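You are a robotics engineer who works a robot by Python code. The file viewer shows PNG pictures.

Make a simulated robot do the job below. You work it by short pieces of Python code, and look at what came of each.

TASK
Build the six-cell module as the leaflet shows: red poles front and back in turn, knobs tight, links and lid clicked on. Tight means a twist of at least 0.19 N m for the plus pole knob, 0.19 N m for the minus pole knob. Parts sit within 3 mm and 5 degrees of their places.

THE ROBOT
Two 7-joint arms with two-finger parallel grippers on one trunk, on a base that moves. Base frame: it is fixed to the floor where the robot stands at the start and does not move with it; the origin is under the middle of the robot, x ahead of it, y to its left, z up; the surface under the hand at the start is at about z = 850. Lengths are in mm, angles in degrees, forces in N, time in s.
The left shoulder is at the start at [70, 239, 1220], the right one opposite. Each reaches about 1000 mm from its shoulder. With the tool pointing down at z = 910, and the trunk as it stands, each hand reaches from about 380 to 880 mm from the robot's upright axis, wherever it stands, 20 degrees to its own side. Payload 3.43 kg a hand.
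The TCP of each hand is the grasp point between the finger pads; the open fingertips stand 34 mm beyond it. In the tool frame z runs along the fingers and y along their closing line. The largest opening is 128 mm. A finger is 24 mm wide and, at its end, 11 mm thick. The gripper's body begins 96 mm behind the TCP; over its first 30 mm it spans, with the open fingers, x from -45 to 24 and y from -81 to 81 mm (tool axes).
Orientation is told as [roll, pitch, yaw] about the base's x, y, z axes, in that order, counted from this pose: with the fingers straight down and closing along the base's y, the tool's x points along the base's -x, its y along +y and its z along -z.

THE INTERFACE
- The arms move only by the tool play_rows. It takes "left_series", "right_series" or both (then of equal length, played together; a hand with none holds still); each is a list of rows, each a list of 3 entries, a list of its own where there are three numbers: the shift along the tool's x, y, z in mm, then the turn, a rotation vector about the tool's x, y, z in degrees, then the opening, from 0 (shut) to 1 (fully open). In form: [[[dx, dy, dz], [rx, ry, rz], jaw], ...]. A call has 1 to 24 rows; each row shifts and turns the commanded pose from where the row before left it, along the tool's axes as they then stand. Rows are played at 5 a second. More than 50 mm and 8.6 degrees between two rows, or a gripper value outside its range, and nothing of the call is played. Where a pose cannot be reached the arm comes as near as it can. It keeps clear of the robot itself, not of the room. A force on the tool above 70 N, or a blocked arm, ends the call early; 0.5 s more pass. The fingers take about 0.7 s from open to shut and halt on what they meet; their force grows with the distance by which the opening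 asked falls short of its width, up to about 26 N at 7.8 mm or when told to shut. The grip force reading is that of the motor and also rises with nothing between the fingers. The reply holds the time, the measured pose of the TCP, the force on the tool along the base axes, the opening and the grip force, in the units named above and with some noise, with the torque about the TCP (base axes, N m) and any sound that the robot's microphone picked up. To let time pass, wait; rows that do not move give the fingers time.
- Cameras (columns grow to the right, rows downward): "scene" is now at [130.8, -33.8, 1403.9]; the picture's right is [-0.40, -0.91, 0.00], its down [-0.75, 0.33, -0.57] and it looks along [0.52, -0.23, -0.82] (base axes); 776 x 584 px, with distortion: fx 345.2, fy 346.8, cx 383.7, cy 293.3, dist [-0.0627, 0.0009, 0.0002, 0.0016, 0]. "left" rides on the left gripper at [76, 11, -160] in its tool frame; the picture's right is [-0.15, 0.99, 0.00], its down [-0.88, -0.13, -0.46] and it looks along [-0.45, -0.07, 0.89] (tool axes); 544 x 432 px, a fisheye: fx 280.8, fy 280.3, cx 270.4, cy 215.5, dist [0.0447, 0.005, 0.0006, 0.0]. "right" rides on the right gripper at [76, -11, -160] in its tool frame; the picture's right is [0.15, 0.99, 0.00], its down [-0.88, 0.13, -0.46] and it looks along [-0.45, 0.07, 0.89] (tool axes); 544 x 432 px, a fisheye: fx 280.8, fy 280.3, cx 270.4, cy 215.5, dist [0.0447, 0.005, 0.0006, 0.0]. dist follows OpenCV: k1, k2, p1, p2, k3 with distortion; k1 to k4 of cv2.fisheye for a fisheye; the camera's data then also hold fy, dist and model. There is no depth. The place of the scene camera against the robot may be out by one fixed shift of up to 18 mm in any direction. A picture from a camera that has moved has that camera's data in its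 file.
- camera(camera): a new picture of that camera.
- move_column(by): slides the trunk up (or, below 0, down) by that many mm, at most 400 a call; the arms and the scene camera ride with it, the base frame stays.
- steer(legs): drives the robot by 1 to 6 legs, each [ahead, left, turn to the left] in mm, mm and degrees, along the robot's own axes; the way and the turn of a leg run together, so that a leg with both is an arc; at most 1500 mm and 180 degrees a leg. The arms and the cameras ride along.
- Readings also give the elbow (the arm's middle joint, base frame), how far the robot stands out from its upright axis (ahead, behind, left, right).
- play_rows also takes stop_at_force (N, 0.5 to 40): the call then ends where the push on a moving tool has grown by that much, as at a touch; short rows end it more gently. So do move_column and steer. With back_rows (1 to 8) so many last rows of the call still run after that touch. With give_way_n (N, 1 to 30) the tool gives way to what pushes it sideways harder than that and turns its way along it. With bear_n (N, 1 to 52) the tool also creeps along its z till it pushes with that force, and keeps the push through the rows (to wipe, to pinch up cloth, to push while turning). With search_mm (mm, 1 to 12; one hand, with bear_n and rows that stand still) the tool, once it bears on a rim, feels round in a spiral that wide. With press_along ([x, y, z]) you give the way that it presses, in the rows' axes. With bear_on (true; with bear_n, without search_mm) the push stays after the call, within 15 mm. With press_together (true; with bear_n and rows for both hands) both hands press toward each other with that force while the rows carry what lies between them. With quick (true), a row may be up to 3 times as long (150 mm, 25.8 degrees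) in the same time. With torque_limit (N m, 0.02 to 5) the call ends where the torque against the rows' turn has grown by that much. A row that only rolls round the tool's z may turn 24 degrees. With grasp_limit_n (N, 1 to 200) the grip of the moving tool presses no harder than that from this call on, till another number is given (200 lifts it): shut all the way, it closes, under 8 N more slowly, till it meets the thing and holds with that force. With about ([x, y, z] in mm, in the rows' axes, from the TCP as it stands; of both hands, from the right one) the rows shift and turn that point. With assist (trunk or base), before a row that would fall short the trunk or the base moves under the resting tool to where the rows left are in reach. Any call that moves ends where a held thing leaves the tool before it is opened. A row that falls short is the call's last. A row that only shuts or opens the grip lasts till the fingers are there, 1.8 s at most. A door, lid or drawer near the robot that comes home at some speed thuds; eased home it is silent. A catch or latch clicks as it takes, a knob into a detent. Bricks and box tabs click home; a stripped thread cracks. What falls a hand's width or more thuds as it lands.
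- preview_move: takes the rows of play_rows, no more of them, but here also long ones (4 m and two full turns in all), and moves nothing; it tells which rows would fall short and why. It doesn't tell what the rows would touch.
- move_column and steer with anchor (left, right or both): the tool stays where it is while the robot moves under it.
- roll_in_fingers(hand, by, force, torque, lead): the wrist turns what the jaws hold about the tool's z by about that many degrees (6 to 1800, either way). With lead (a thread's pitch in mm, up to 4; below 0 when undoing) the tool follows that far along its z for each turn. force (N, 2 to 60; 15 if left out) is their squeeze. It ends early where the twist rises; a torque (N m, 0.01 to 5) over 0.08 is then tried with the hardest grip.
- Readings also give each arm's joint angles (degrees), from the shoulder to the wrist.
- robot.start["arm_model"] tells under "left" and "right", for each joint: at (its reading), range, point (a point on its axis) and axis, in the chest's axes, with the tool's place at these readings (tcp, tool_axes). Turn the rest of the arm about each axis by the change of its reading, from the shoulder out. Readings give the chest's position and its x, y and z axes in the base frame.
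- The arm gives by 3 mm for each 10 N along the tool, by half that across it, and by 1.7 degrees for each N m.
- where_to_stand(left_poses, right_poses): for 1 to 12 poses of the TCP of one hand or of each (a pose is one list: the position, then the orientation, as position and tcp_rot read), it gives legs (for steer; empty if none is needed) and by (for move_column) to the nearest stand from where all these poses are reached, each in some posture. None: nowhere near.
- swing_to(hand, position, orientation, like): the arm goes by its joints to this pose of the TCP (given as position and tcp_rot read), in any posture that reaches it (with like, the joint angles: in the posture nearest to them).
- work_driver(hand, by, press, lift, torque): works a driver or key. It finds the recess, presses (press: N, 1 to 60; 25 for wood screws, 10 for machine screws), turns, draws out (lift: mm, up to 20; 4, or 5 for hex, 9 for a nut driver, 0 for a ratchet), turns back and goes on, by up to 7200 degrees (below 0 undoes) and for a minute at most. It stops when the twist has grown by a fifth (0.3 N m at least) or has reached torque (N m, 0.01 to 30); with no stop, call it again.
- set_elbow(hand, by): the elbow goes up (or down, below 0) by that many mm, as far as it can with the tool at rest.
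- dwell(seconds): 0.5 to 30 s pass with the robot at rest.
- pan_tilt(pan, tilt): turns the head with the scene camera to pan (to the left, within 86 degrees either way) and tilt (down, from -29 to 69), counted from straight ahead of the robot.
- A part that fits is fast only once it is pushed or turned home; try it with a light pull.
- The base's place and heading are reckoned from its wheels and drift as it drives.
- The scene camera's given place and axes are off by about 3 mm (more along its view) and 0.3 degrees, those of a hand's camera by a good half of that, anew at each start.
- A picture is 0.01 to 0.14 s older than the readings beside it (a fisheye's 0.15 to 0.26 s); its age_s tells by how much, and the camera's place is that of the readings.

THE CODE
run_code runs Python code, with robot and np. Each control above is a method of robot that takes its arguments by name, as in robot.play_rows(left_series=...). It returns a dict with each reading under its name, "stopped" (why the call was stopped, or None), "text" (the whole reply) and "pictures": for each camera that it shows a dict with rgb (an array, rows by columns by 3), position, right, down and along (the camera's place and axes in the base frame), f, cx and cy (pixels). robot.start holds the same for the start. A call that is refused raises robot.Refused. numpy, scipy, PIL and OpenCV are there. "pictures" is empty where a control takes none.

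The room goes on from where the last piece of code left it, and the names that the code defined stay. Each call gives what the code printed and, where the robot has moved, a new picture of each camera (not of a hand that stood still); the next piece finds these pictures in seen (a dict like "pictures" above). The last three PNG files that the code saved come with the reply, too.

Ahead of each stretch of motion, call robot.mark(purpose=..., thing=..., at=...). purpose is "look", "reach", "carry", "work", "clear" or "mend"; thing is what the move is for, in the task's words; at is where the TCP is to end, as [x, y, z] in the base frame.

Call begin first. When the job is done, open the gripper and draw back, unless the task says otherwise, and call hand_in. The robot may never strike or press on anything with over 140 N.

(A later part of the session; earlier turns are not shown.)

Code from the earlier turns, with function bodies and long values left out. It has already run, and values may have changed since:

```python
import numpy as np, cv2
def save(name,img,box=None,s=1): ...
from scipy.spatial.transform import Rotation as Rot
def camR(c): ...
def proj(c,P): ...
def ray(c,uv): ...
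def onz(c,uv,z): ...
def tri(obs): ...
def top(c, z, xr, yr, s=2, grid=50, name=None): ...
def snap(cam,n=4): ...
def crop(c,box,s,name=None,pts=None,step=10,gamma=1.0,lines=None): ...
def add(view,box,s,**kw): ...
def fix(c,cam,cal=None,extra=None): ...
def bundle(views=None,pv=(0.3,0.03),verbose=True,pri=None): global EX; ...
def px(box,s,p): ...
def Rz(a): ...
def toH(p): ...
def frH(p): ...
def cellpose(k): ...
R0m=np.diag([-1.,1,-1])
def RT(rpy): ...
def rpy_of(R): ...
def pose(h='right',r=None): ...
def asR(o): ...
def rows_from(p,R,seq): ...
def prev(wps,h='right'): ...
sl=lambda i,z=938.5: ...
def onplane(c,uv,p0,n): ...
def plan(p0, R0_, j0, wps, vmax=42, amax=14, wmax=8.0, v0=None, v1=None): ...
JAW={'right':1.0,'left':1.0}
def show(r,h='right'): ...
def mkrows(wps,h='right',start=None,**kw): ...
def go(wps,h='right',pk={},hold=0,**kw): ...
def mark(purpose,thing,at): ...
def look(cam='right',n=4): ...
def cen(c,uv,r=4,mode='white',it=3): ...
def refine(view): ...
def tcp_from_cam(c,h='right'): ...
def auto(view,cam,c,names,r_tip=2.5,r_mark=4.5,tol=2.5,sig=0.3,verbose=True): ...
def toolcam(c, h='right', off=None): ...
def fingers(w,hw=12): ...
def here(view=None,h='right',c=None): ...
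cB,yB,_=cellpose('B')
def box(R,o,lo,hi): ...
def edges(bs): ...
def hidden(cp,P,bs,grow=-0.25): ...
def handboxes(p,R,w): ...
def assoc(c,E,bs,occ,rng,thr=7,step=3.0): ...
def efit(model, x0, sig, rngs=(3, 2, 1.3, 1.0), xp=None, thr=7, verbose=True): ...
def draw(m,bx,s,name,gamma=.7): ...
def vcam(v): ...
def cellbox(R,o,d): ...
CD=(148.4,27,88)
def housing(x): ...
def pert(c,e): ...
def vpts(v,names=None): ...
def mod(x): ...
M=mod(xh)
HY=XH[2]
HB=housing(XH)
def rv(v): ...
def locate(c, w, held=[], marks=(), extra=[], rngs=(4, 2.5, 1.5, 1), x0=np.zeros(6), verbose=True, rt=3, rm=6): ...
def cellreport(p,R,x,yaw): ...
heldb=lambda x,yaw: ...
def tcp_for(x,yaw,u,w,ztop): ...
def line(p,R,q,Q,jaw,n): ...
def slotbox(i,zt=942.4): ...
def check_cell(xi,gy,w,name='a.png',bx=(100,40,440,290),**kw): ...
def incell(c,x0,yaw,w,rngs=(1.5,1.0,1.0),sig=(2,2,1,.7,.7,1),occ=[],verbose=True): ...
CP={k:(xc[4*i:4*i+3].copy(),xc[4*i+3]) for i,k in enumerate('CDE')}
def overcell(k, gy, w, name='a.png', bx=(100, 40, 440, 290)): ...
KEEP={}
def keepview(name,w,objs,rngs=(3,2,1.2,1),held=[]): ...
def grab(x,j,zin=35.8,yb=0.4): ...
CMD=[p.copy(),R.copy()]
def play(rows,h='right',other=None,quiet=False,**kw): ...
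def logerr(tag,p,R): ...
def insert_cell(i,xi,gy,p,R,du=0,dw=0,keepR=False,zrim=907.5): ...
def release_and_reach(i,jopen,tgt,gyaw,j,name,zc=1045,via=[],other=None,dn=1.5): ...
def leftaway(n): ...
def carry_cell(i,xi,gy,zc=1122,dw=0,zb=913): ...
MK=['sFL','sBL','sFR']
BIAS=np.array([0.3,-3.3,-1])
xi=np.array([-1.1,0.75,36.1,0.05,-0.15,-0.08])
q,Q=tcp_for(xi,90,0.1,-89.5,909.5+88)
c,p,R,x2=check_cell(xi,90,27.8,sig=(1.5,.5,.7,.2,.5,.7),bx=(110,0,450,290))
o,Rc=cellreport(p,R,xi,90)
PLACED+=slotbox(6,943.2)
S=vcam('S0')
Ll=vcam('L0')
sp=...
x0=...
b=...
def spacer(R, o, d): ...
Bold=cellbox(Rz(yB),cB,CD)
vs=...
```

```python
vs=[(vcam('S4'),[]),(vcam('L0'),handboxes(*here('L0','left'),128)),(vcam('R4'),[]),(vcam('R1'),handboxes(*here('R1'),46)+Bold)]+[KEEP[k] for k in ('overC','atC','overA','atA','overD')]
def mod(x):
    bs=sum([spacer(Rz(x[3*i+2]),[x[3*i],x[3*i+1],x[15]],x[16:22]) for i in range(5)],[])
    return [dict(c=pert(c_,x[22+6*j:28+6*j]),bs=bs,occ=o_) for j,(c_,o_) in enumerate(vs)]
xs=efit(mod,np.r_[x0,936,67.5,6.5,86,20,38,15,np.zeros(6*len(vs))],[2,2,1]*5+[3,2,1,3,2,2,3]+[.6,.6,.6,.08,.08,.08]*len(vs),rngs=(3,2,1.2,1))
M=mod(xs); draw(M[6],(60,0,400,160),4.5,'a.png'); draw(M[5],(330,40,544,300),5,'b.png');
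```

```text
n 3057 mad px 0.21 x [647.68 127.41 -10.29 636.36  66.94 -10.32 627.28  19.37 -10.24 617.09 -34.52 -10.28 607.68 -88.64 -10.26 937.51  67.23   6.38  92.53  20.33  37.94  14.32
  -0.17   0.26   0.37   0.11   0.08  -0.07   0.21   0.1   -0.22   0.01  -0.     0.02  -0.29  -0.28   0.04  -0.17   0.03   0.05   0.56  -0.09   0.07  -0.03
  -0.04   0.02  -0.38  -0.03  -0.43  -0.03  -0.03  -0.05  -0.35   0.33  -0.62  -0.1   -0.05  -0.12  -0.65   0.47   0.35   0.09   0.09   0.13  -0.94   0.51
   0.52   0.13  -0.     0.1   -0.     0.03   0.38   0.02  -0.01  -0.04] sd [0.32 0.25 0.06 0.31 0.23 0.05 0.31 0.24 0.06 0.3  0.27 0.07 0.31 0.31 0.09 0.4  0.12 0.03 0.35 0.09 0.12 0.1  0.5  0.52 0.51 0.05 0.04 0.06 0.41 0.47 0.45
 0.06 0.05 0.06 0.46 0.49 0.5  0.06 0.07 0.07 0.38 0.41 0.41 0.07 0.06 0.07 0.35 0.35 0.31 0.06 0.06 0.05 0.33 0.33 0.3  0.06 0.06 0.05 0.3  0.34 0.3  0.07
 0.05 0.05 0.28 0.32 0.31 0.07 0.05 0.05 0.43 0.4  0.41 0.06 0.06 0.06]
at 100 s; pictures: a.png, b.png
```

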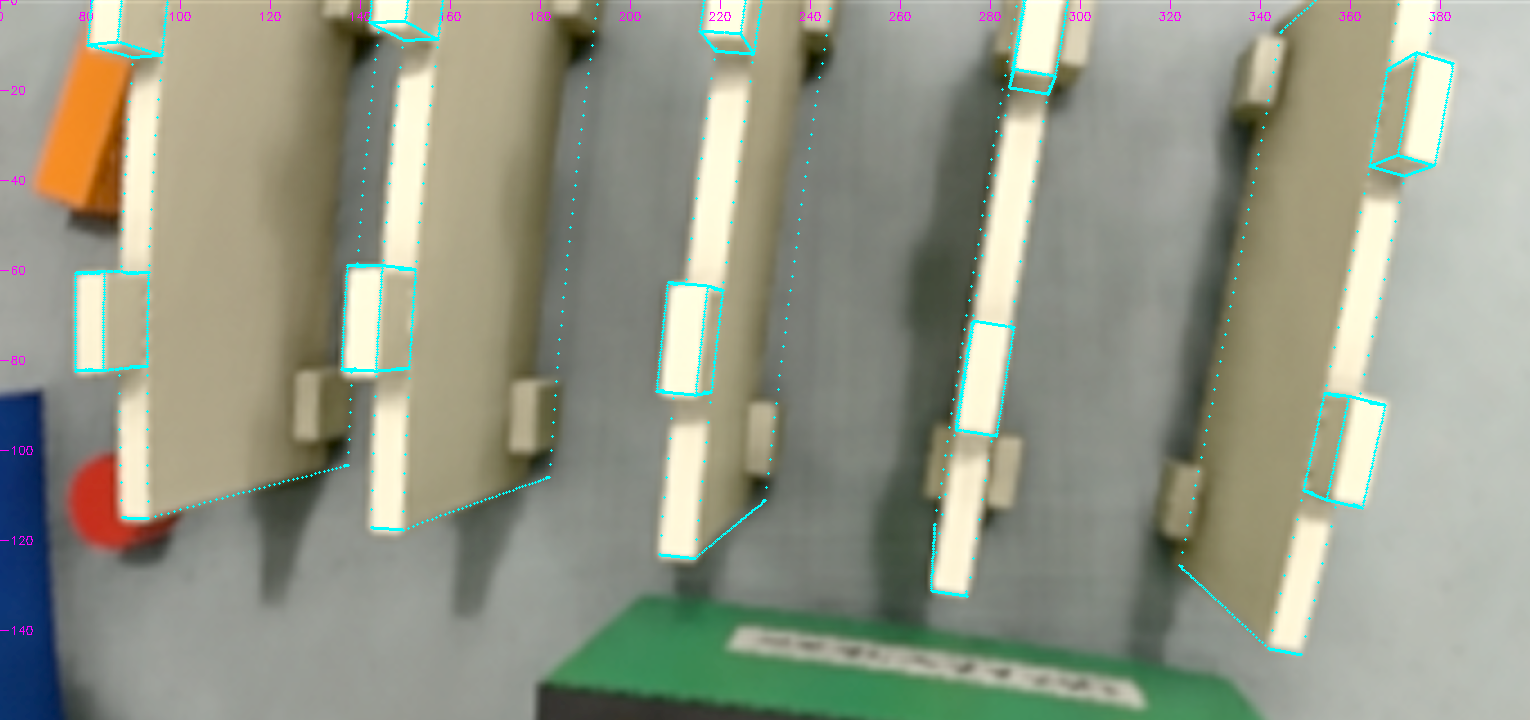

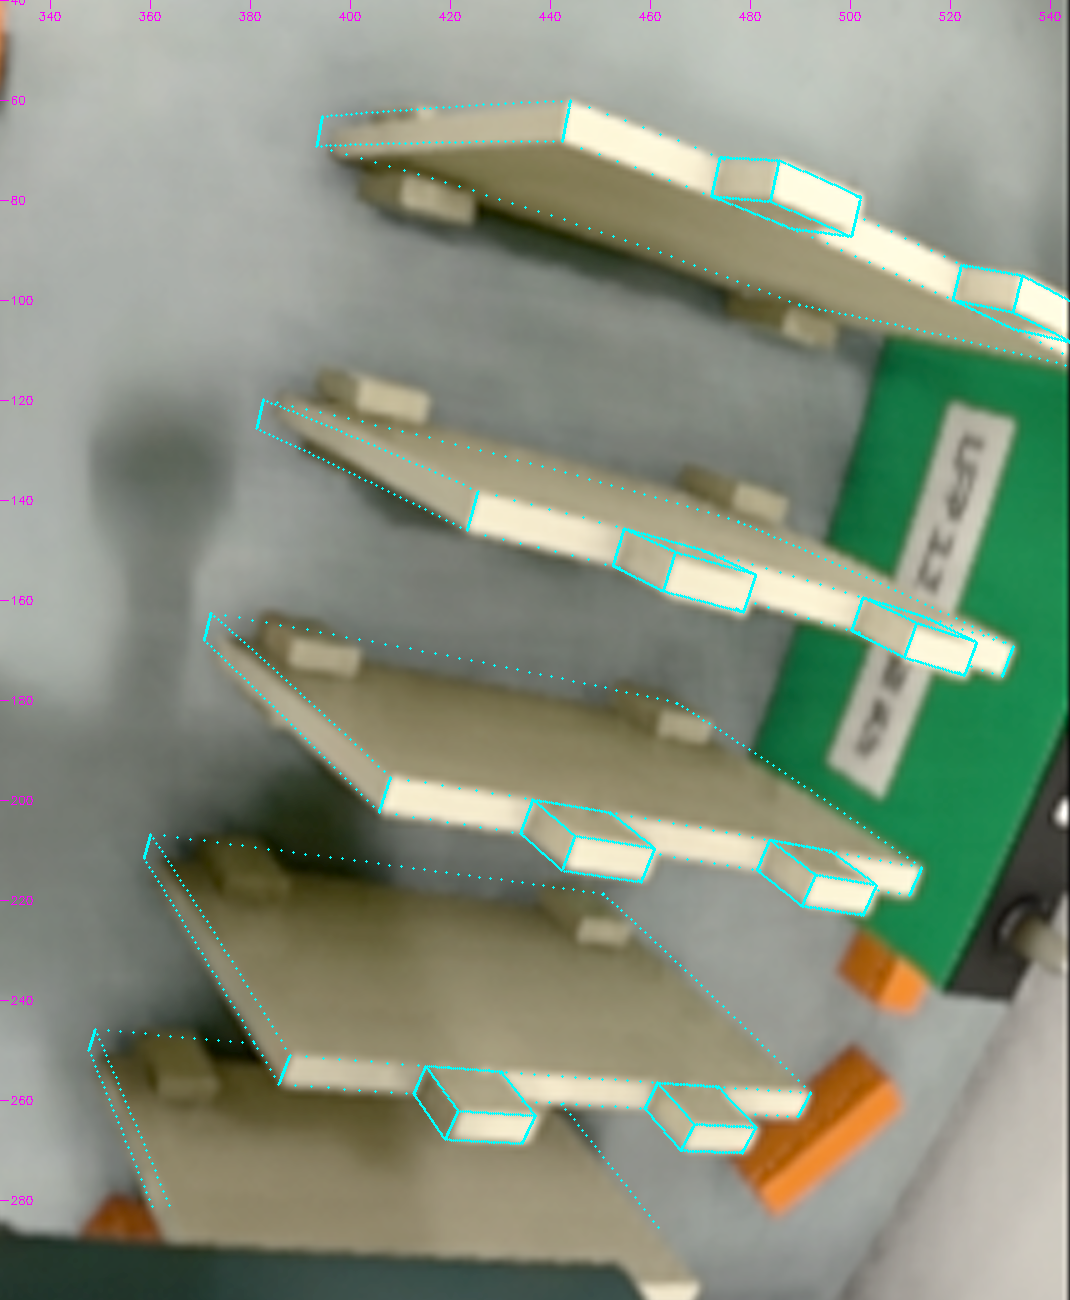

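```python
SD=np.array([67.2,6.3,86.3,20.3,37.9,14.3]); SZ=937.2
SP=[(np.array([xs[3*i],xs[3*i+1],SZ]),xs[3*i+2]) for i in range(5)]
RACK={i:spacer(Rz(SP[i][1]),SP[i][0],SD) for i in range(5)}
def tabpos(i): return SP[i][0]+Rz(SP[i][1])@[29.1,0,0]
def reach_spacer(i,jopen,name,dn=0,zc=1040,zh=1000,clearname=None,bias=(0,0,0)):
    p,R=here(); mark('clear',clearname,p+[0,0,50])
    play(([[[0,0,dn],[0,0,0],JAW['right']]] if dn else [])+[[[0,0,0],[0,0,0],jopen]],quiet=True)
    t=tabpos(i)+bias; mark('reach',name,(t[0],t[1],976))
    p,R=here()
    return play(mkrows([([p[0],p[1],zc],R,jopen,22),([t[0],t[1],zc],SP[i][1],0.17,22),([t[0],t[1],zh],SP[i][1],0.17)],start=(p,R)))
def spacer_t(x): return spacer(rv(x[3:6])@R0m,x[:3],SD)
def overspacer(i,w,name='a.png'):
    c=look(); cf=fix(c,'right'); p,R=tcp_from_cam(c); occ=handboxes(p,R,w)
    m=lambda x:[dict(c=pert(cf,x),bs=sum(RACK.values(),[]),occ=occ)]
    # coarse search sideways and along, then edges
    best=None
    for dx in (-2,0,2):
        x=efit(m,[dx,0,0,0,0,0],[1.5,1.5,1.2,.1,.1,.1],(3,2,1.2),xp=np.zeros(6),verbose=False); M=m(x)[0]; a=assoc(M['c'],edges(M['bs']),M['bs'],occ,1.0); sc=a[4].sum()
        if best is None or sc>best[0]: best=(sc,x)
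    x=efit(m,best[1],[1.5,1.5,1.2,.1,.1,.1],(1.0,),xp=np.zeros(6))
    p,R=tcp_from_cam(pert(c,x)); draw(m(x)[0],(130,20,430,290),4.2,name); KEEP['sp%d_%d'%(i,len(KEEP))]=(m(x)[0]['c'],occ)
    xt=np.r_[R.T@(SP[i][0]-p),np.degrees(Rot.from_matrix(R.T@Rz(SP[i][1])@R0m.T).as_rotvec())]; print('spacer in tool',xt.round(2)); logerr('oversp',p,R)
    return xt,p,R
r=reach_spacer(4,0.31,'spacer 1',dn=1.0,clearname='cell 6')
xt,p,R=overspacer(4,r['right_width'])
```

```text
t 105.5 pos [636.7, -93.7, 1000.8] rot [0.2, -0.2, -10.2] F [0.3, 0.5, 0.6] M [0.01, 0.01, 0.01] w 21.4 g 0.2 stop None
    right joints allow a turn about the tool's z of: [270.0, -60.0]
n 622 mad px 0.24 x [ 1.98 -2.89 -0.55  0.07  0.04 -0.01] sd [0.22 0.31 0.23 0.06 0.06 0.04]
spacer in tool [28.14 -0.45 62.26  0.18  0.2   0.01]
err vs commanded oversp [-1.2 -1.8 -1. ] [-0.13 -0.35  0.09]
at 106 s; pictures: scene, right, a.png
```

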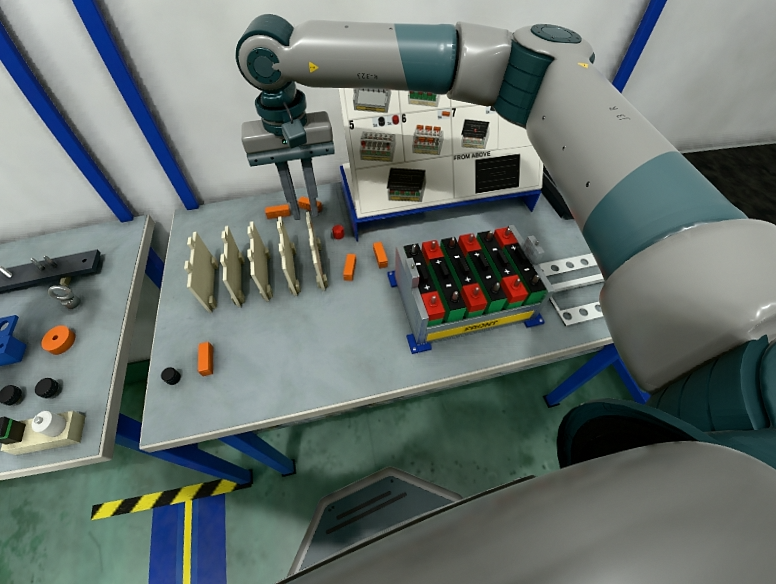

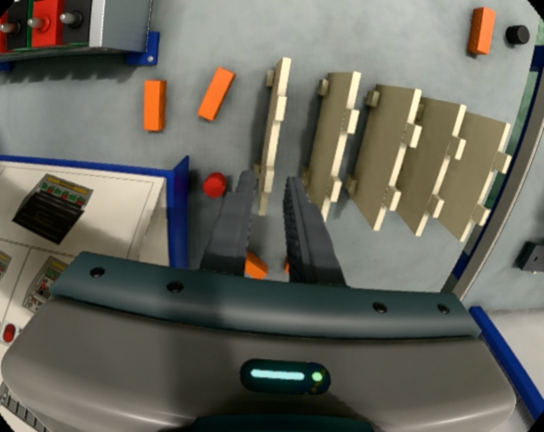

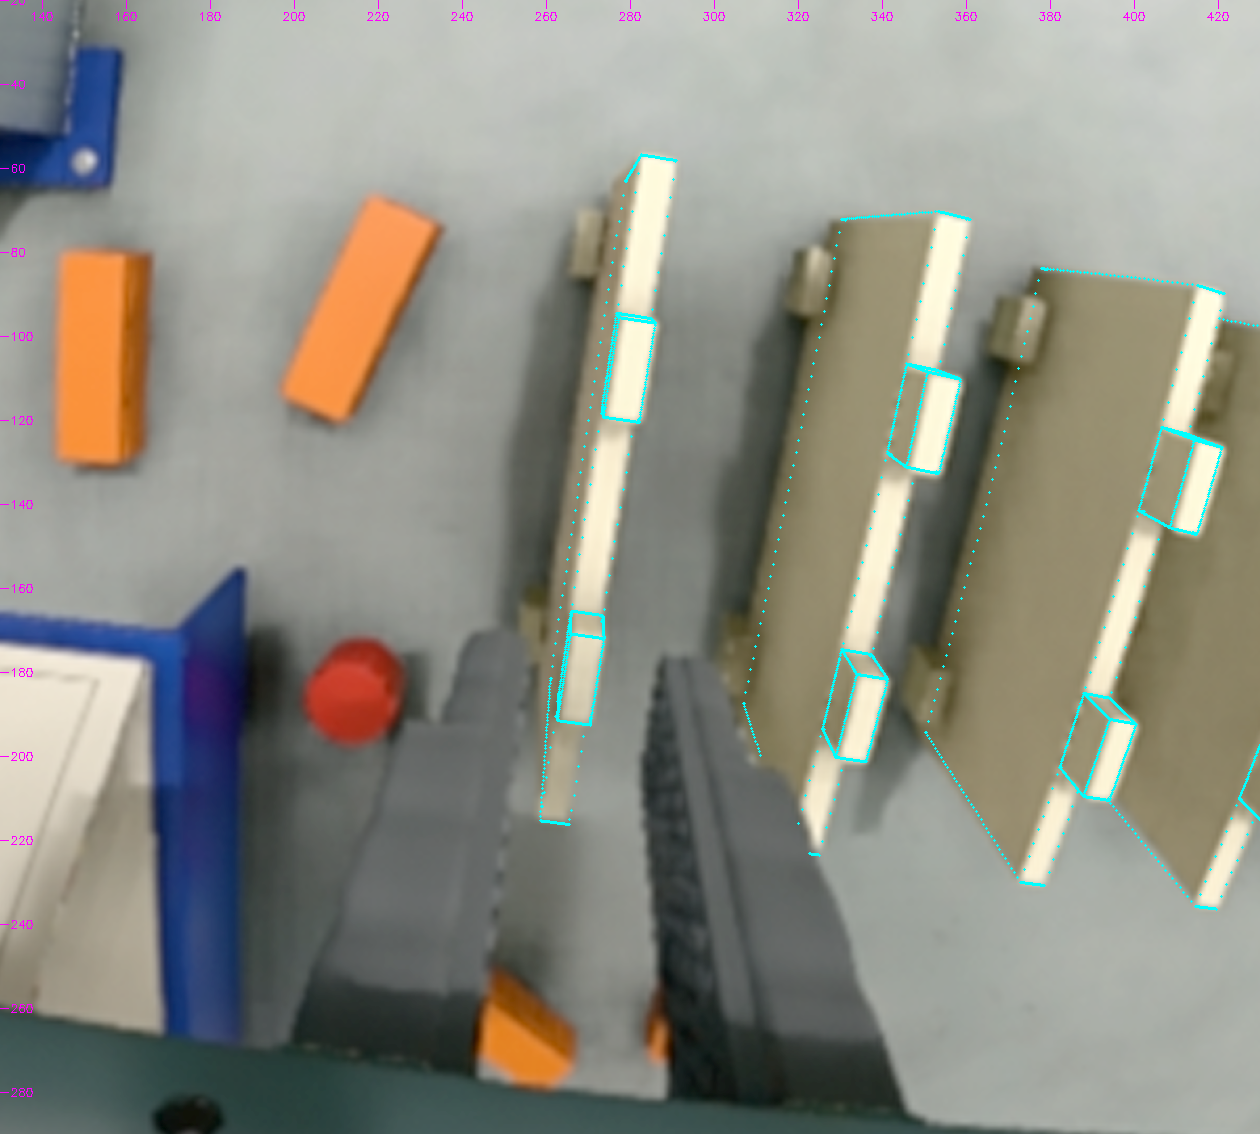

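```python
def grab_spacer(xt):
    d=np.array([(xt[0]-30.5)*.8,(xt[1]-0.4)*.7,xt[2]-39.3]); j=0.13
    rows=[[[d[0]*.6,d[1]*.6,d[2]*.3],[0,0,0],0.15],[[d[0]*.4,d[1]*.4,d[2]*.4],[0,0,0],j],[[0,0,d[2]*.2],[0,0,0],j],[[0,0,d[2]*.1],[0,0,0],j],[[0,0,0],[0,0,0],0.0]]
    return play(rows)
def inspacer(c,x0,w=6,occ=[],sig=(2,.5,2,.3,.5,.4),rngs=(3,2,1.2,1),name=None):
    ct=toolcam(c); hb=handboxes(np.zeros(3),np.eye(3),w)+occ
    def m(x):
        bs=spacer_t(x); E=edges(bs); Rl=rv(x[3:6])@R0m; zl=((E-x[:3])@Rl)[...,2]
        return [dict(c=ct,bs=bs,occ=hb,E=E[zl.min(1)>-1])]
    x=efit(m,x0,sig,rngs)
    if name: draw(m(x)[0],(220,30,330,240),5,name)
    return x
r=grab_spacer(xt)
c=look(); xi=inspacer(c,[30.5,0.5,39,0,0,0.1],name='a.png')
```

```text
t 107.3 pos [638.1, -94.2, 977.6] rot [0.0, -0.1, -10.2] F [-0.3, -1.4, 0.1] M [-0.12, -0.02, -0.04] w 5.1 g 26.1 stop None
    right joints allow a turn about the tool's z of: [270.0, -60.0]
n 76 mad px 0.14 x [30.7   0.53 39.1   0.31 -0.01  0.1 ] sd [0.26 0.1  1.17 0.27 0.47 0.12]
at 107 s; pictures: scene, right, a.png
```

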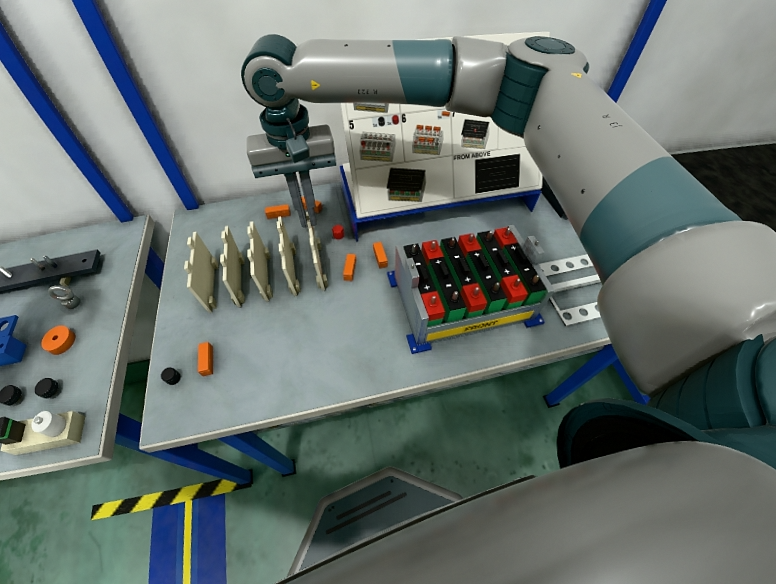

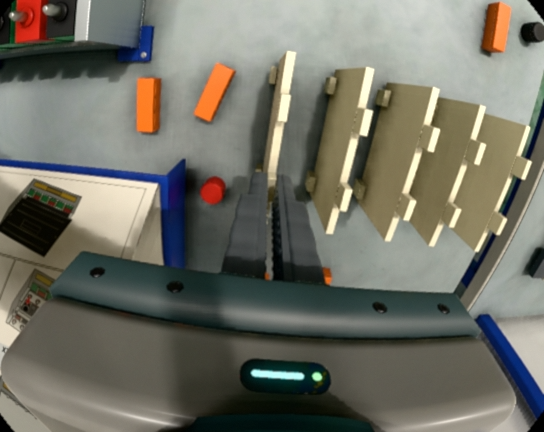

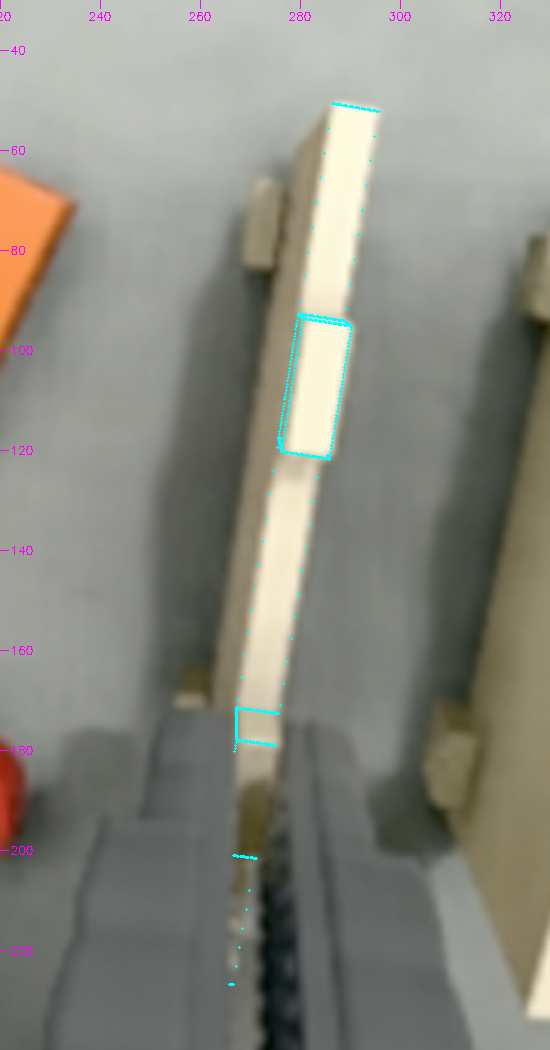

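```python
gw=lambda g:108-36*g
def sp_tcp(xi,u,w,zb):
    Rt=Rz(HY)@(rv(xi[3:6])@R0m).T; return frH([u,w,zb+SD[2]])-Rt@xi[:3],Rt
def carry_spacer(g,xi,name,zc=1122,zb=952):
    p,R=CMD; q,Q=sp_tcp(xi,0,gw(g),zb); q=q-Rz(HY)@BIAS
    mark('carry',name,sp_tcp(xi,0,gw(g),855.2)[0])
    return play(mkrows([([p[0],p[1],zc],R,0,22),([q[0],q[1],zc],Q,0,22),(q,Q,0)],start=(p,R),vmax=42,amax=10))
def check_spacer(xi,g,name='a.png',bx=(160,20,400,260)):
    c=look(); p,R,m=locate(c,5.5,spacer_t(xi),MK); 
    x2=inspacer(c,xi,occ=[(R.T@a,R.T@(b-p),h) for a,b,h in HB+PLACED],sig=(1,.3,.5,.2,.3,.3),rngs=(1.5,1))
    for x in (x2,xi):
        Rc=R@rv(x[3:6])@R0m; o=p+R@x[:3]; b=toH(o-Rc[:,2]*SD[2]); print('top',toH(o).round(2),'bottom',b.round(2),'rpy',Rot.from_matrix(Rz(HY).T@Rc).as_euler('xyz',degrees=True).round(2),'gap at',gw(g))
    logerr('sp',p,R)
    m=dict(m); m['bs']=m['bs']+[(R@a,p+R@b_,h) for a,b_,h in spacer_t(x2)]; m['occ']=handboxes(p,R,5.5); draw(m,bx,5,name); return c,p,R,x2,b
xi=np.array([30.7,0.53,39.1,0.05,0,0.1]); BIAS=np.array([0.3,-3.0,-0.8]); RACK.pop(4)
r=carry_spacer(1,xi,'spacer 1')
c,p,R,x2,b=check_spacer(xi,1)
```

```text
t 110.5 pos [459.9, -257.5, 1077.7] rot [-0.2, -0.6, -10.1] F [-0.1, -0.6, -0.5] M [0.01, 0.0, -0.02] w 5.3 g 26.1 stop None
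    right joints allow a turn about the tool's z of: [270.0, -80.0]
n 715 mad px 0.31 x [-0.53  0.22 -2.14  0.06  0.19  0.04] sd [0.4  0.43 0.25 0.08 0.07 0.05]
{'sFR': [0.1, -0.1]}
n 76 mad px 0.12 x [30.72  0.72 39.1   0.13 -0.01  0.01] sd [0.23 0.08 0.46 0.19 0.29 0.11]
top [  -0.4    70.53 1039.45] bottom [  0.6   69.68 953.16] rpy [-0.56 -0.66  0.17] gap at 72
top [  -0.38   70.34 1039.45] bottom [  0.61  69.62 953.16] rpy [-0.48 -0.66  0.08] gap at 72
err vs commanded sp [-0.5 -4.3  0.7] [-0.48 -0.66  0.08]
at 110 s; pictures: scene, right, a.png
```

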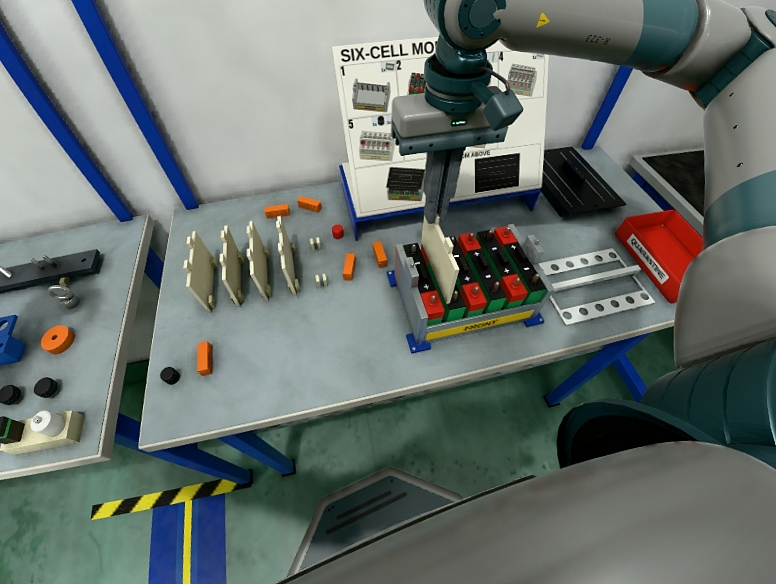

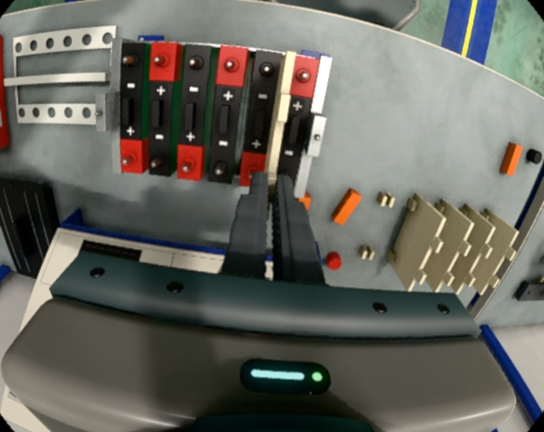

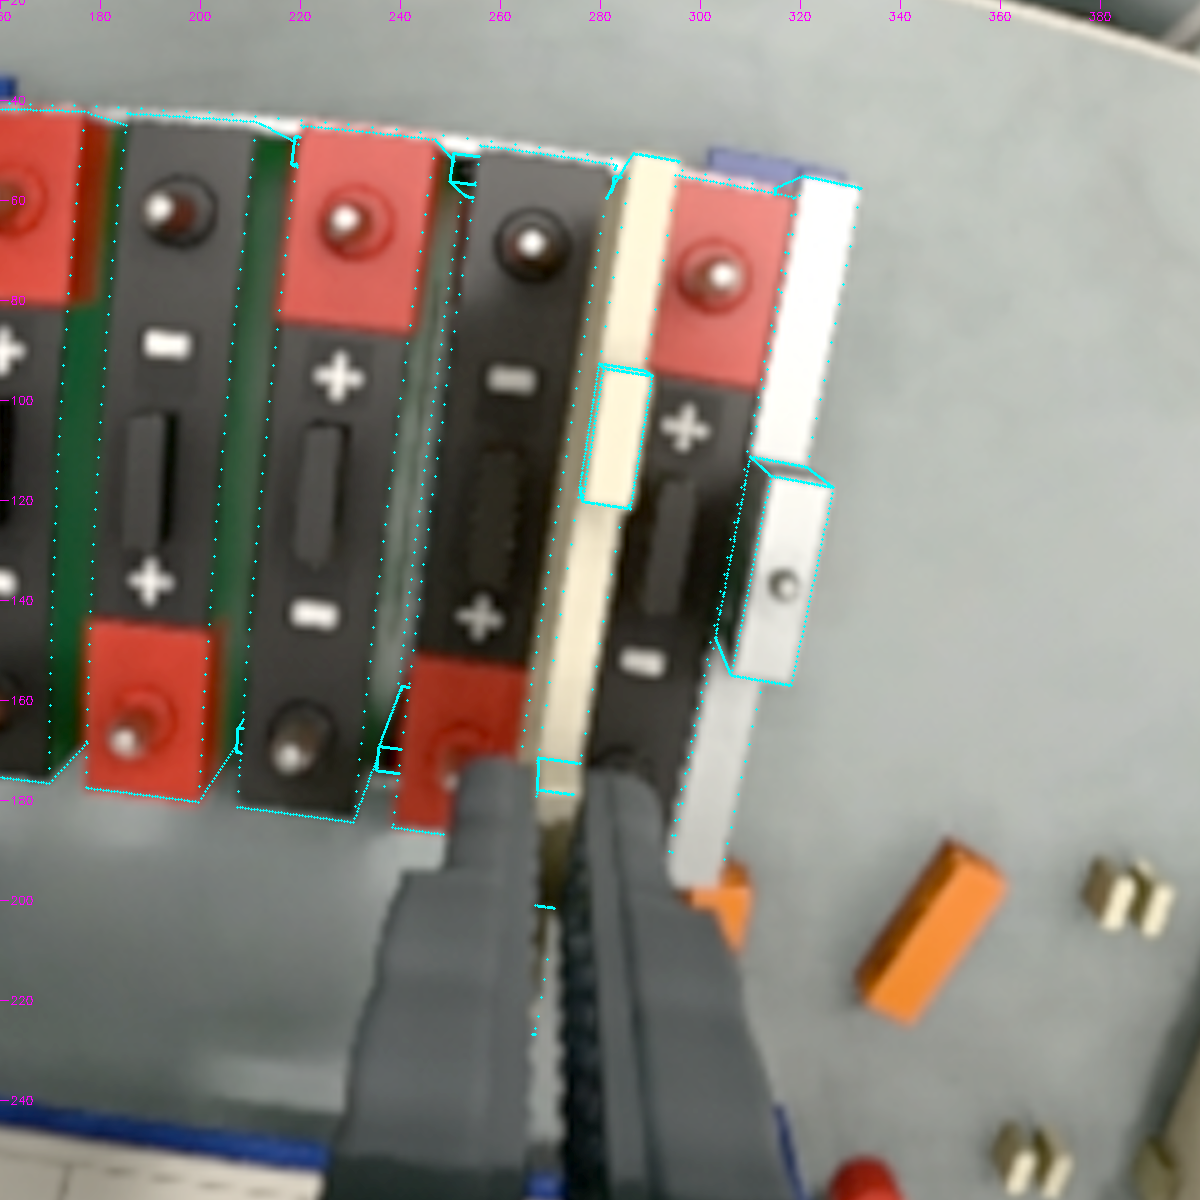

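```python
def insert_spacer(g,xi,p,R,du=0,dw=0,f=5):
    q1,Q=sp_tcp(xi,du,gw(g)+dw,948); q2,_=sp_tcp(xi,du,gw(g)+dw,850)
    return play(rows_from(p,R,line(p,R,q1,Q,0,2)+line(q1,Q,q2,Q,0,20)),stop_at_force=f)
xi=np.array([30.7,0.65,39.1,0.08,0,0.05])
r=insert_spacer(1,xi,p,R,du=-0.3,dw=-0.6)
c,p,R,x2,b=check_spacer(xi,1)
```

```text
t 115.5 pos [461.7, -256.5, 981.8] rot [0.4, 0.2, -10.1] F [1.0, 0.5, -0.3] M [0.01, -0.07, 0.0] w 5.3 g 26.2 stop stopped in row 22 (right hand): the force on the tool changed by as much as was asked; the commanded pose now lies on the row's line, as far along as the tool got
    right joints allow a turn about the tool's z of: [260.0, -70.0] | stopped in row 22 (right hand): the force on the tool changed by as much as was asked; the commanded pose now lies on the row's line, as far along as the tool got
n 943 mad px 0.24 x [ 0.08 -0.64  0.41  0.08  0.04 -0.11] sd [0.17 0.22 0.14 0.06 0.04 0.03]
n 20 mad px 0.2 x [31.05  0.74 39.21  0.09  0.02  0.08] sd [0.22 0.16 0.47 0.2  0.29 0.27]
top [ -0.94  72.66 941.61] bottom [ -1.17  73.14 855.31] rpy [ 0.32  0.15 -0.04] gap at 72
top [ -0.59  72.57 941.73] bottom [ -0.79  73.06 855.43] rpy [ 0.33  0.13 -0.02] gap at 72
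err vs commanded sp [ 0.5 -4.2 -0.6] [-0.15 -0.52  0.06]
at 116 s; pictures: scene, right, a.png
```

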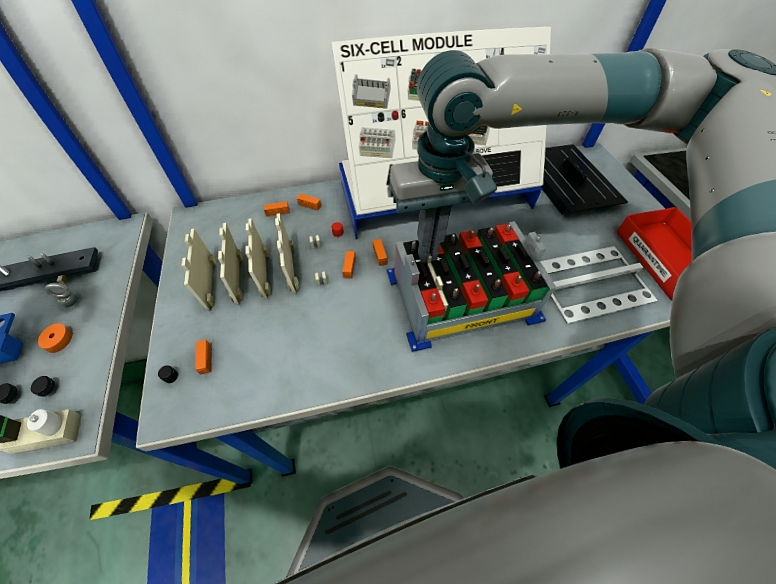

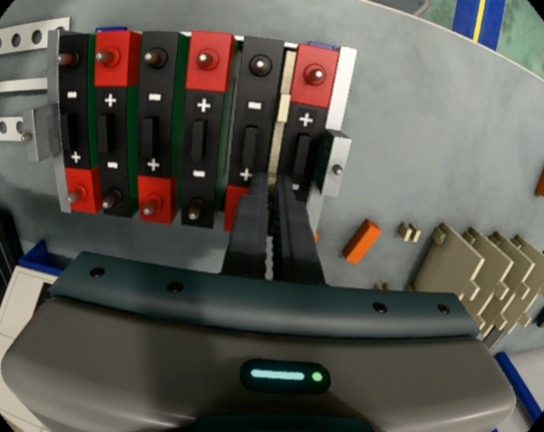

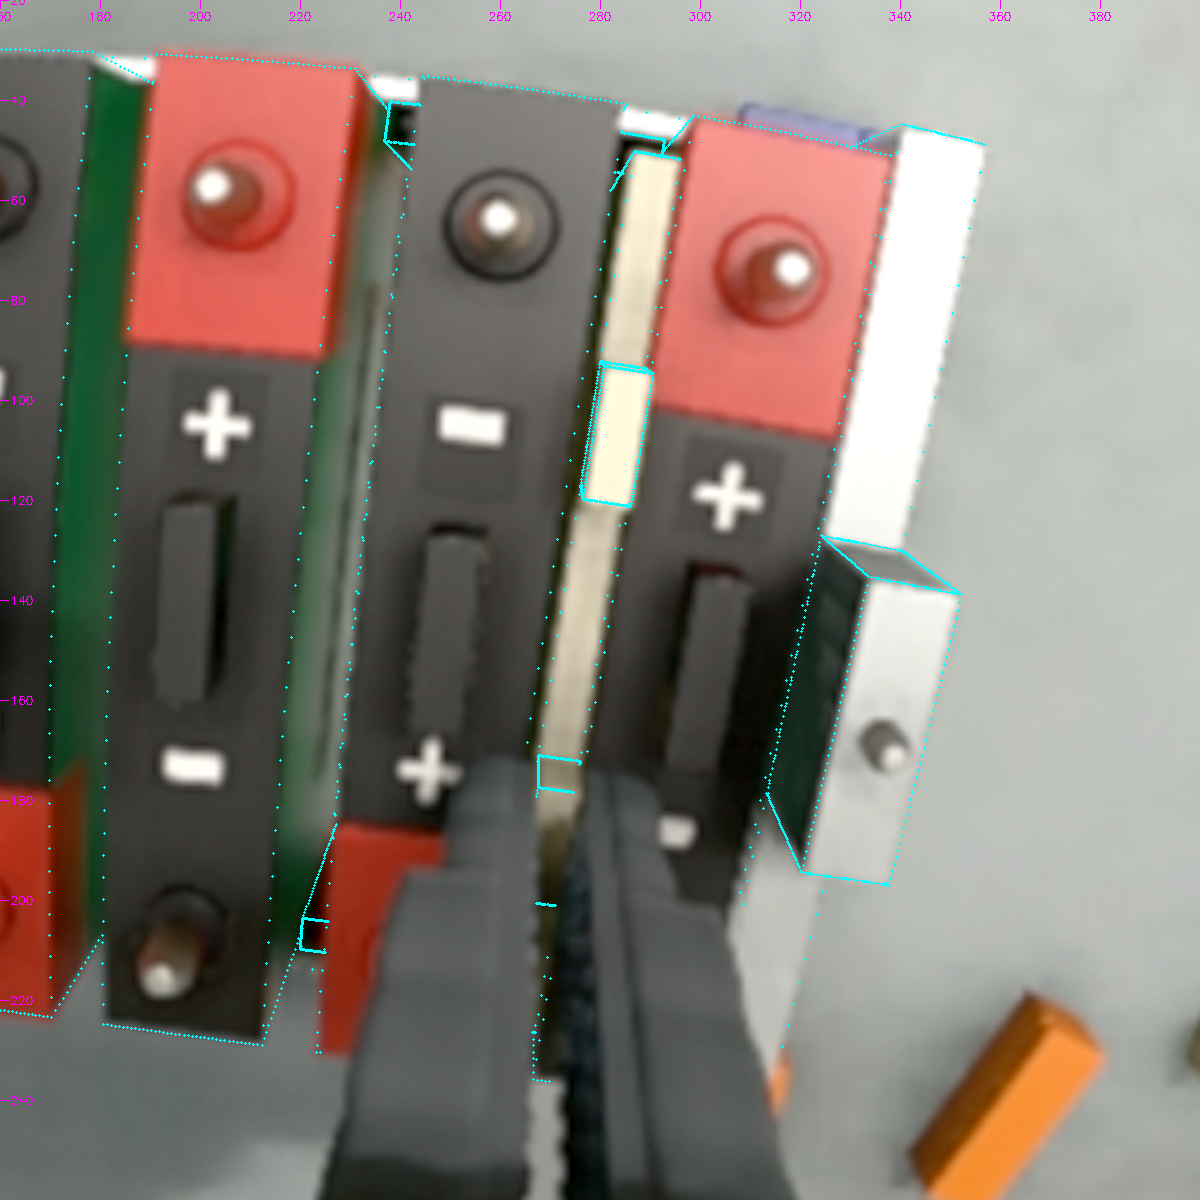

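```python
CMD[0],CMD[1]=p.copy(),R.copy(); BIAS=np.array([-0.3,-0.3,0.5])
def spbox(g): return spacer(Rz(HY),frH([0,gw(g),941.6]),SD)
def fetch_spacer(i,g):
    r=reach_spacer(i,0.1,'spacer %d'%g,zc=1032,clearname='spacer %d'%(g-1),bias=(1,0,0))
    assert not r['stopped']
    xt,p,R=overspacer(i,r['right_width'],'b.png')
    assert abs(xt[0]-30)<5 and abs(xt[1])<4 and abs(xt[2]-62.8)<4
    r=grab_spacer(xt); assert 4<r['right_width']<7 and not r['stopped']
    c=look(); xi=inspacer(c,[30.5,0.6,39.2,0.05,0,0.05],sig=(2,.4,1,.2,.3,.3))
    RACK.pop(i)
    r=carry_spacer(g,xi,'spacer %d'%g); assert not r['stopped']
    return (xi,)+check_spacer(xi,g)
PLACED+=spbox(1)
xi,c,p,R,x2,b=fetch_spacer(3,2)
```

```text
t 119.3 pos [647.8, -38.4, 1001.6] rot [-0.1, -0.1, -10.1] F [0.6, 0.0, 0.2] M [-0.03, 0.0, -0.04] w 21.2 g 0.0 stop None
    right joints allow a turn about the tool's z of: [270.0, -70.0]
n 519 mad px 0.21 x [ 1.6  -1.32 -1.2   0.03 -0.05 -0.08] sd [0.24 0.34 0.22 0.07 0.06 0.04]
spacer in tool [29.92 -1.1  62.99 -0.06  0.05 -0.01]
err vs commanded oversp [0.3 1.6 0.5] [-0.08 -0.04  0.09]
t 121.0 pos [647.3, -40.3, 977.4] rot [-0.4, 0.0, -10.3] F [-0.1, -2.1, 0.1] M [-0.16, 0.02, 0.01] w 5.1 g 25.9 stop None
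    right joints allow a turn about the tool's z of: [270.0, -70.0]
n 73 mad px 0.15 x [29.2   0.5  39.17  0.2  -0.01  0.04] sd [0.23 0.09 0.82 0.19 0.29 0.12]
t 124.6 pos [456.7, -291.7, 1078.7] rot [0.2, 0.0, -10.3] F [0.3, -0.4, -0.7] M [-0.01, -0.06, 0.03] w 5.1 g 26.7 stop None
    right joints allow a turn about the tool's z of: [270.0, -70.0]
n 845 mad px 0.27 x [ 0.1  -0.58 -0.    0.03 -0.02 -0.07] sd [0.4  0.41 0.21 0.08 0.07 0.04]
{'sFR': [0.2, -0.7]}
n 74 mad px 0.09 x [29.19  0.72 39.12  0.26 -0.02  0.02] sd [0.24 0.08 0.47 0.19 0.29 0.11]
top [   2.16   37.56 1038.94] bottom [  2.01  37.34 952.64] rpy [-0.15  0.1   0.1 ] gap at 36
top [   2.15   37.34 1038.89] bottom [  1.98  37.2  952.59] rpy [-0.09  0.11  0.08] gap at 36
err vs commanded sp [1.9 1.1 1. ] [-0.09  0.12  0.08]
at 125 s; pictures: scene, right, b.png, a.png
```

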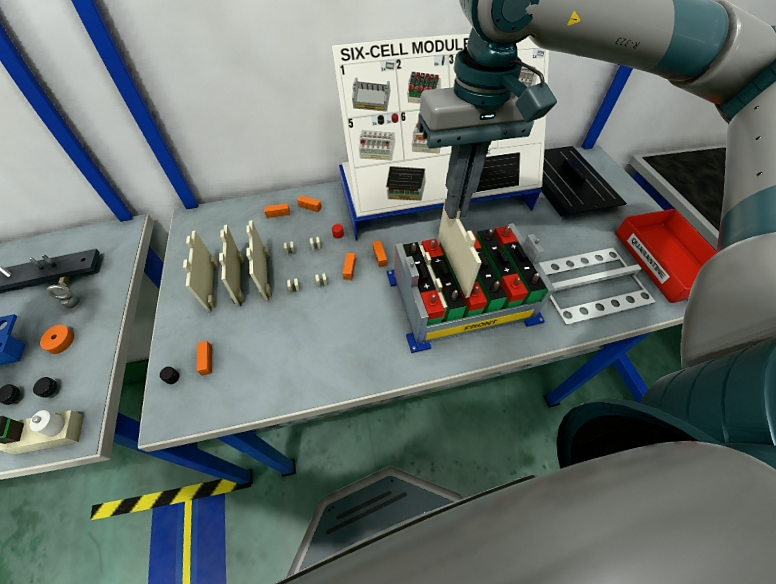

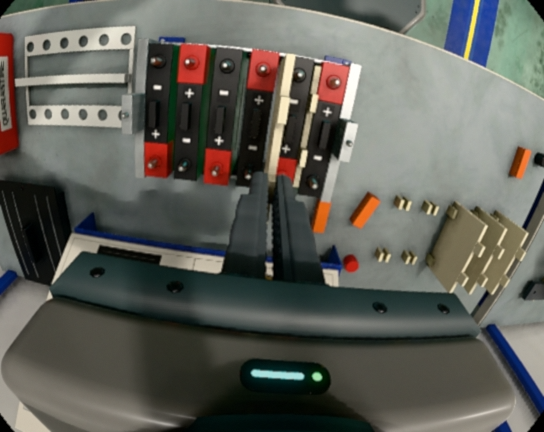

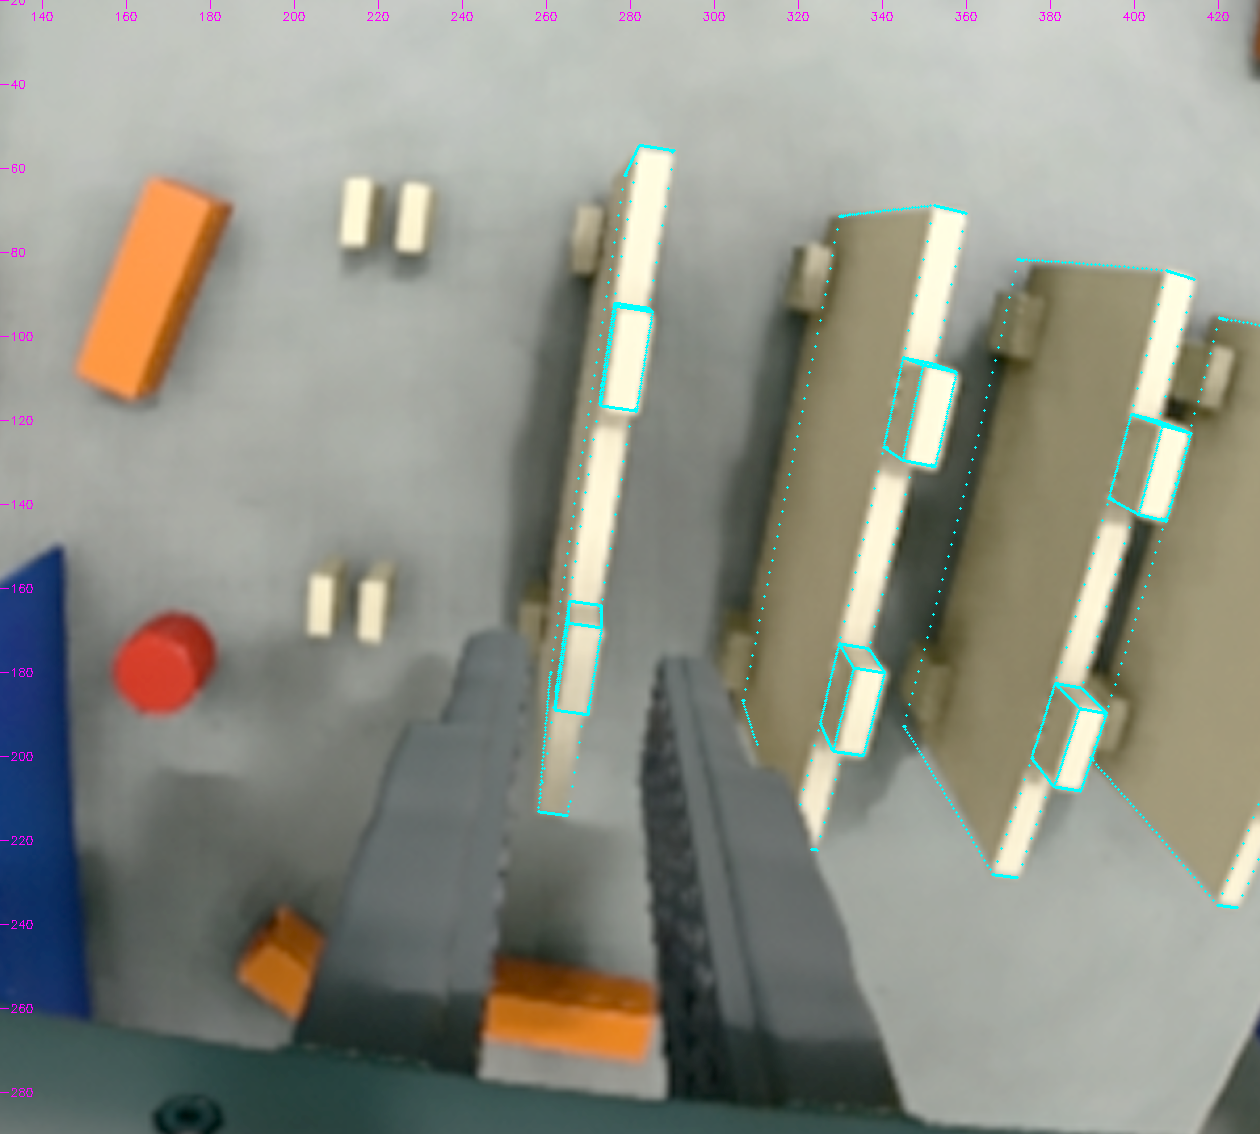

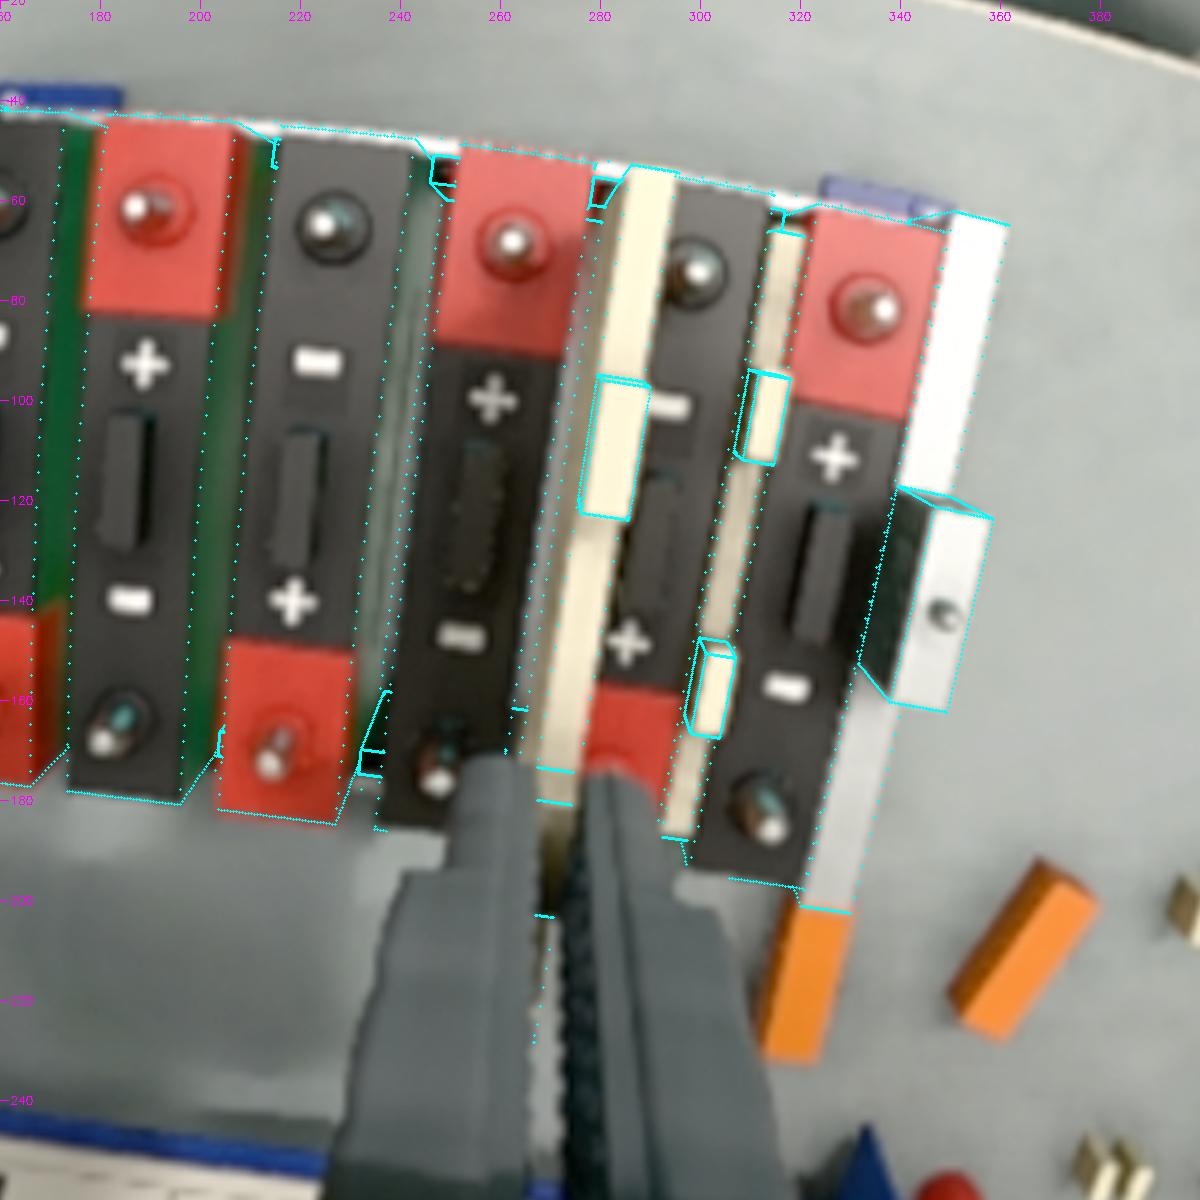

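```python
xi=np.array([29.2,0.68,39.15,0.12,0,0.03])
r=insert_spacer(2,xi,p,R,du=0.3,dw=0.0)
c,p,R,x2,b=check_spacer(xi,2)
```

```text
t 129.7 pos [452.0, -292.7, 980.5] rot [0.3, 0.0, -10.3] F [-0.1, 0.4, -1.2] M [0.0, -0.06, -0.03] w 5.1 g 26.0 stop stopped in row 22 (right hand): the force on the tool changed by as much as was asked; the commanded pose now lies on the row's line, as far along as the tool got
    right joints allow a turn about the tool's z of: [270.0, -70.0] | stopped in row 22 (right hand): the force on the tool changed by as much as was asked; the commanded pose now lies on the row's line, as far along as the tool got
n 1132 mad px 0.26 x [ 0.02 -1.84 -0.37  0.09  0.07  0.  ] sd [0.18 0.2  0.09 0.05 0.04 0.03]
n 47 mad px 0.11 x [29.31  0.7  39.19  0.15  0.01  0.06] sd [0.23 0.1  0.47 0.19 0.29 0.15]
top [ -0.64  35.16 940.54] bottom [ -0.82  35.12 854.24] rpy [-0.03  0.12 -0.02] gap at 36
top [ -0.53  35.15 940.58] bottom [ -0.7   35.15 854.28] rpy [0.   0.11 0.01] gap at 36
err vs commanded sp [ 1.   0.1 -0.4] [-0.09  0.23  0.09]
at 130 s; pictures: scene, right, a.png
```

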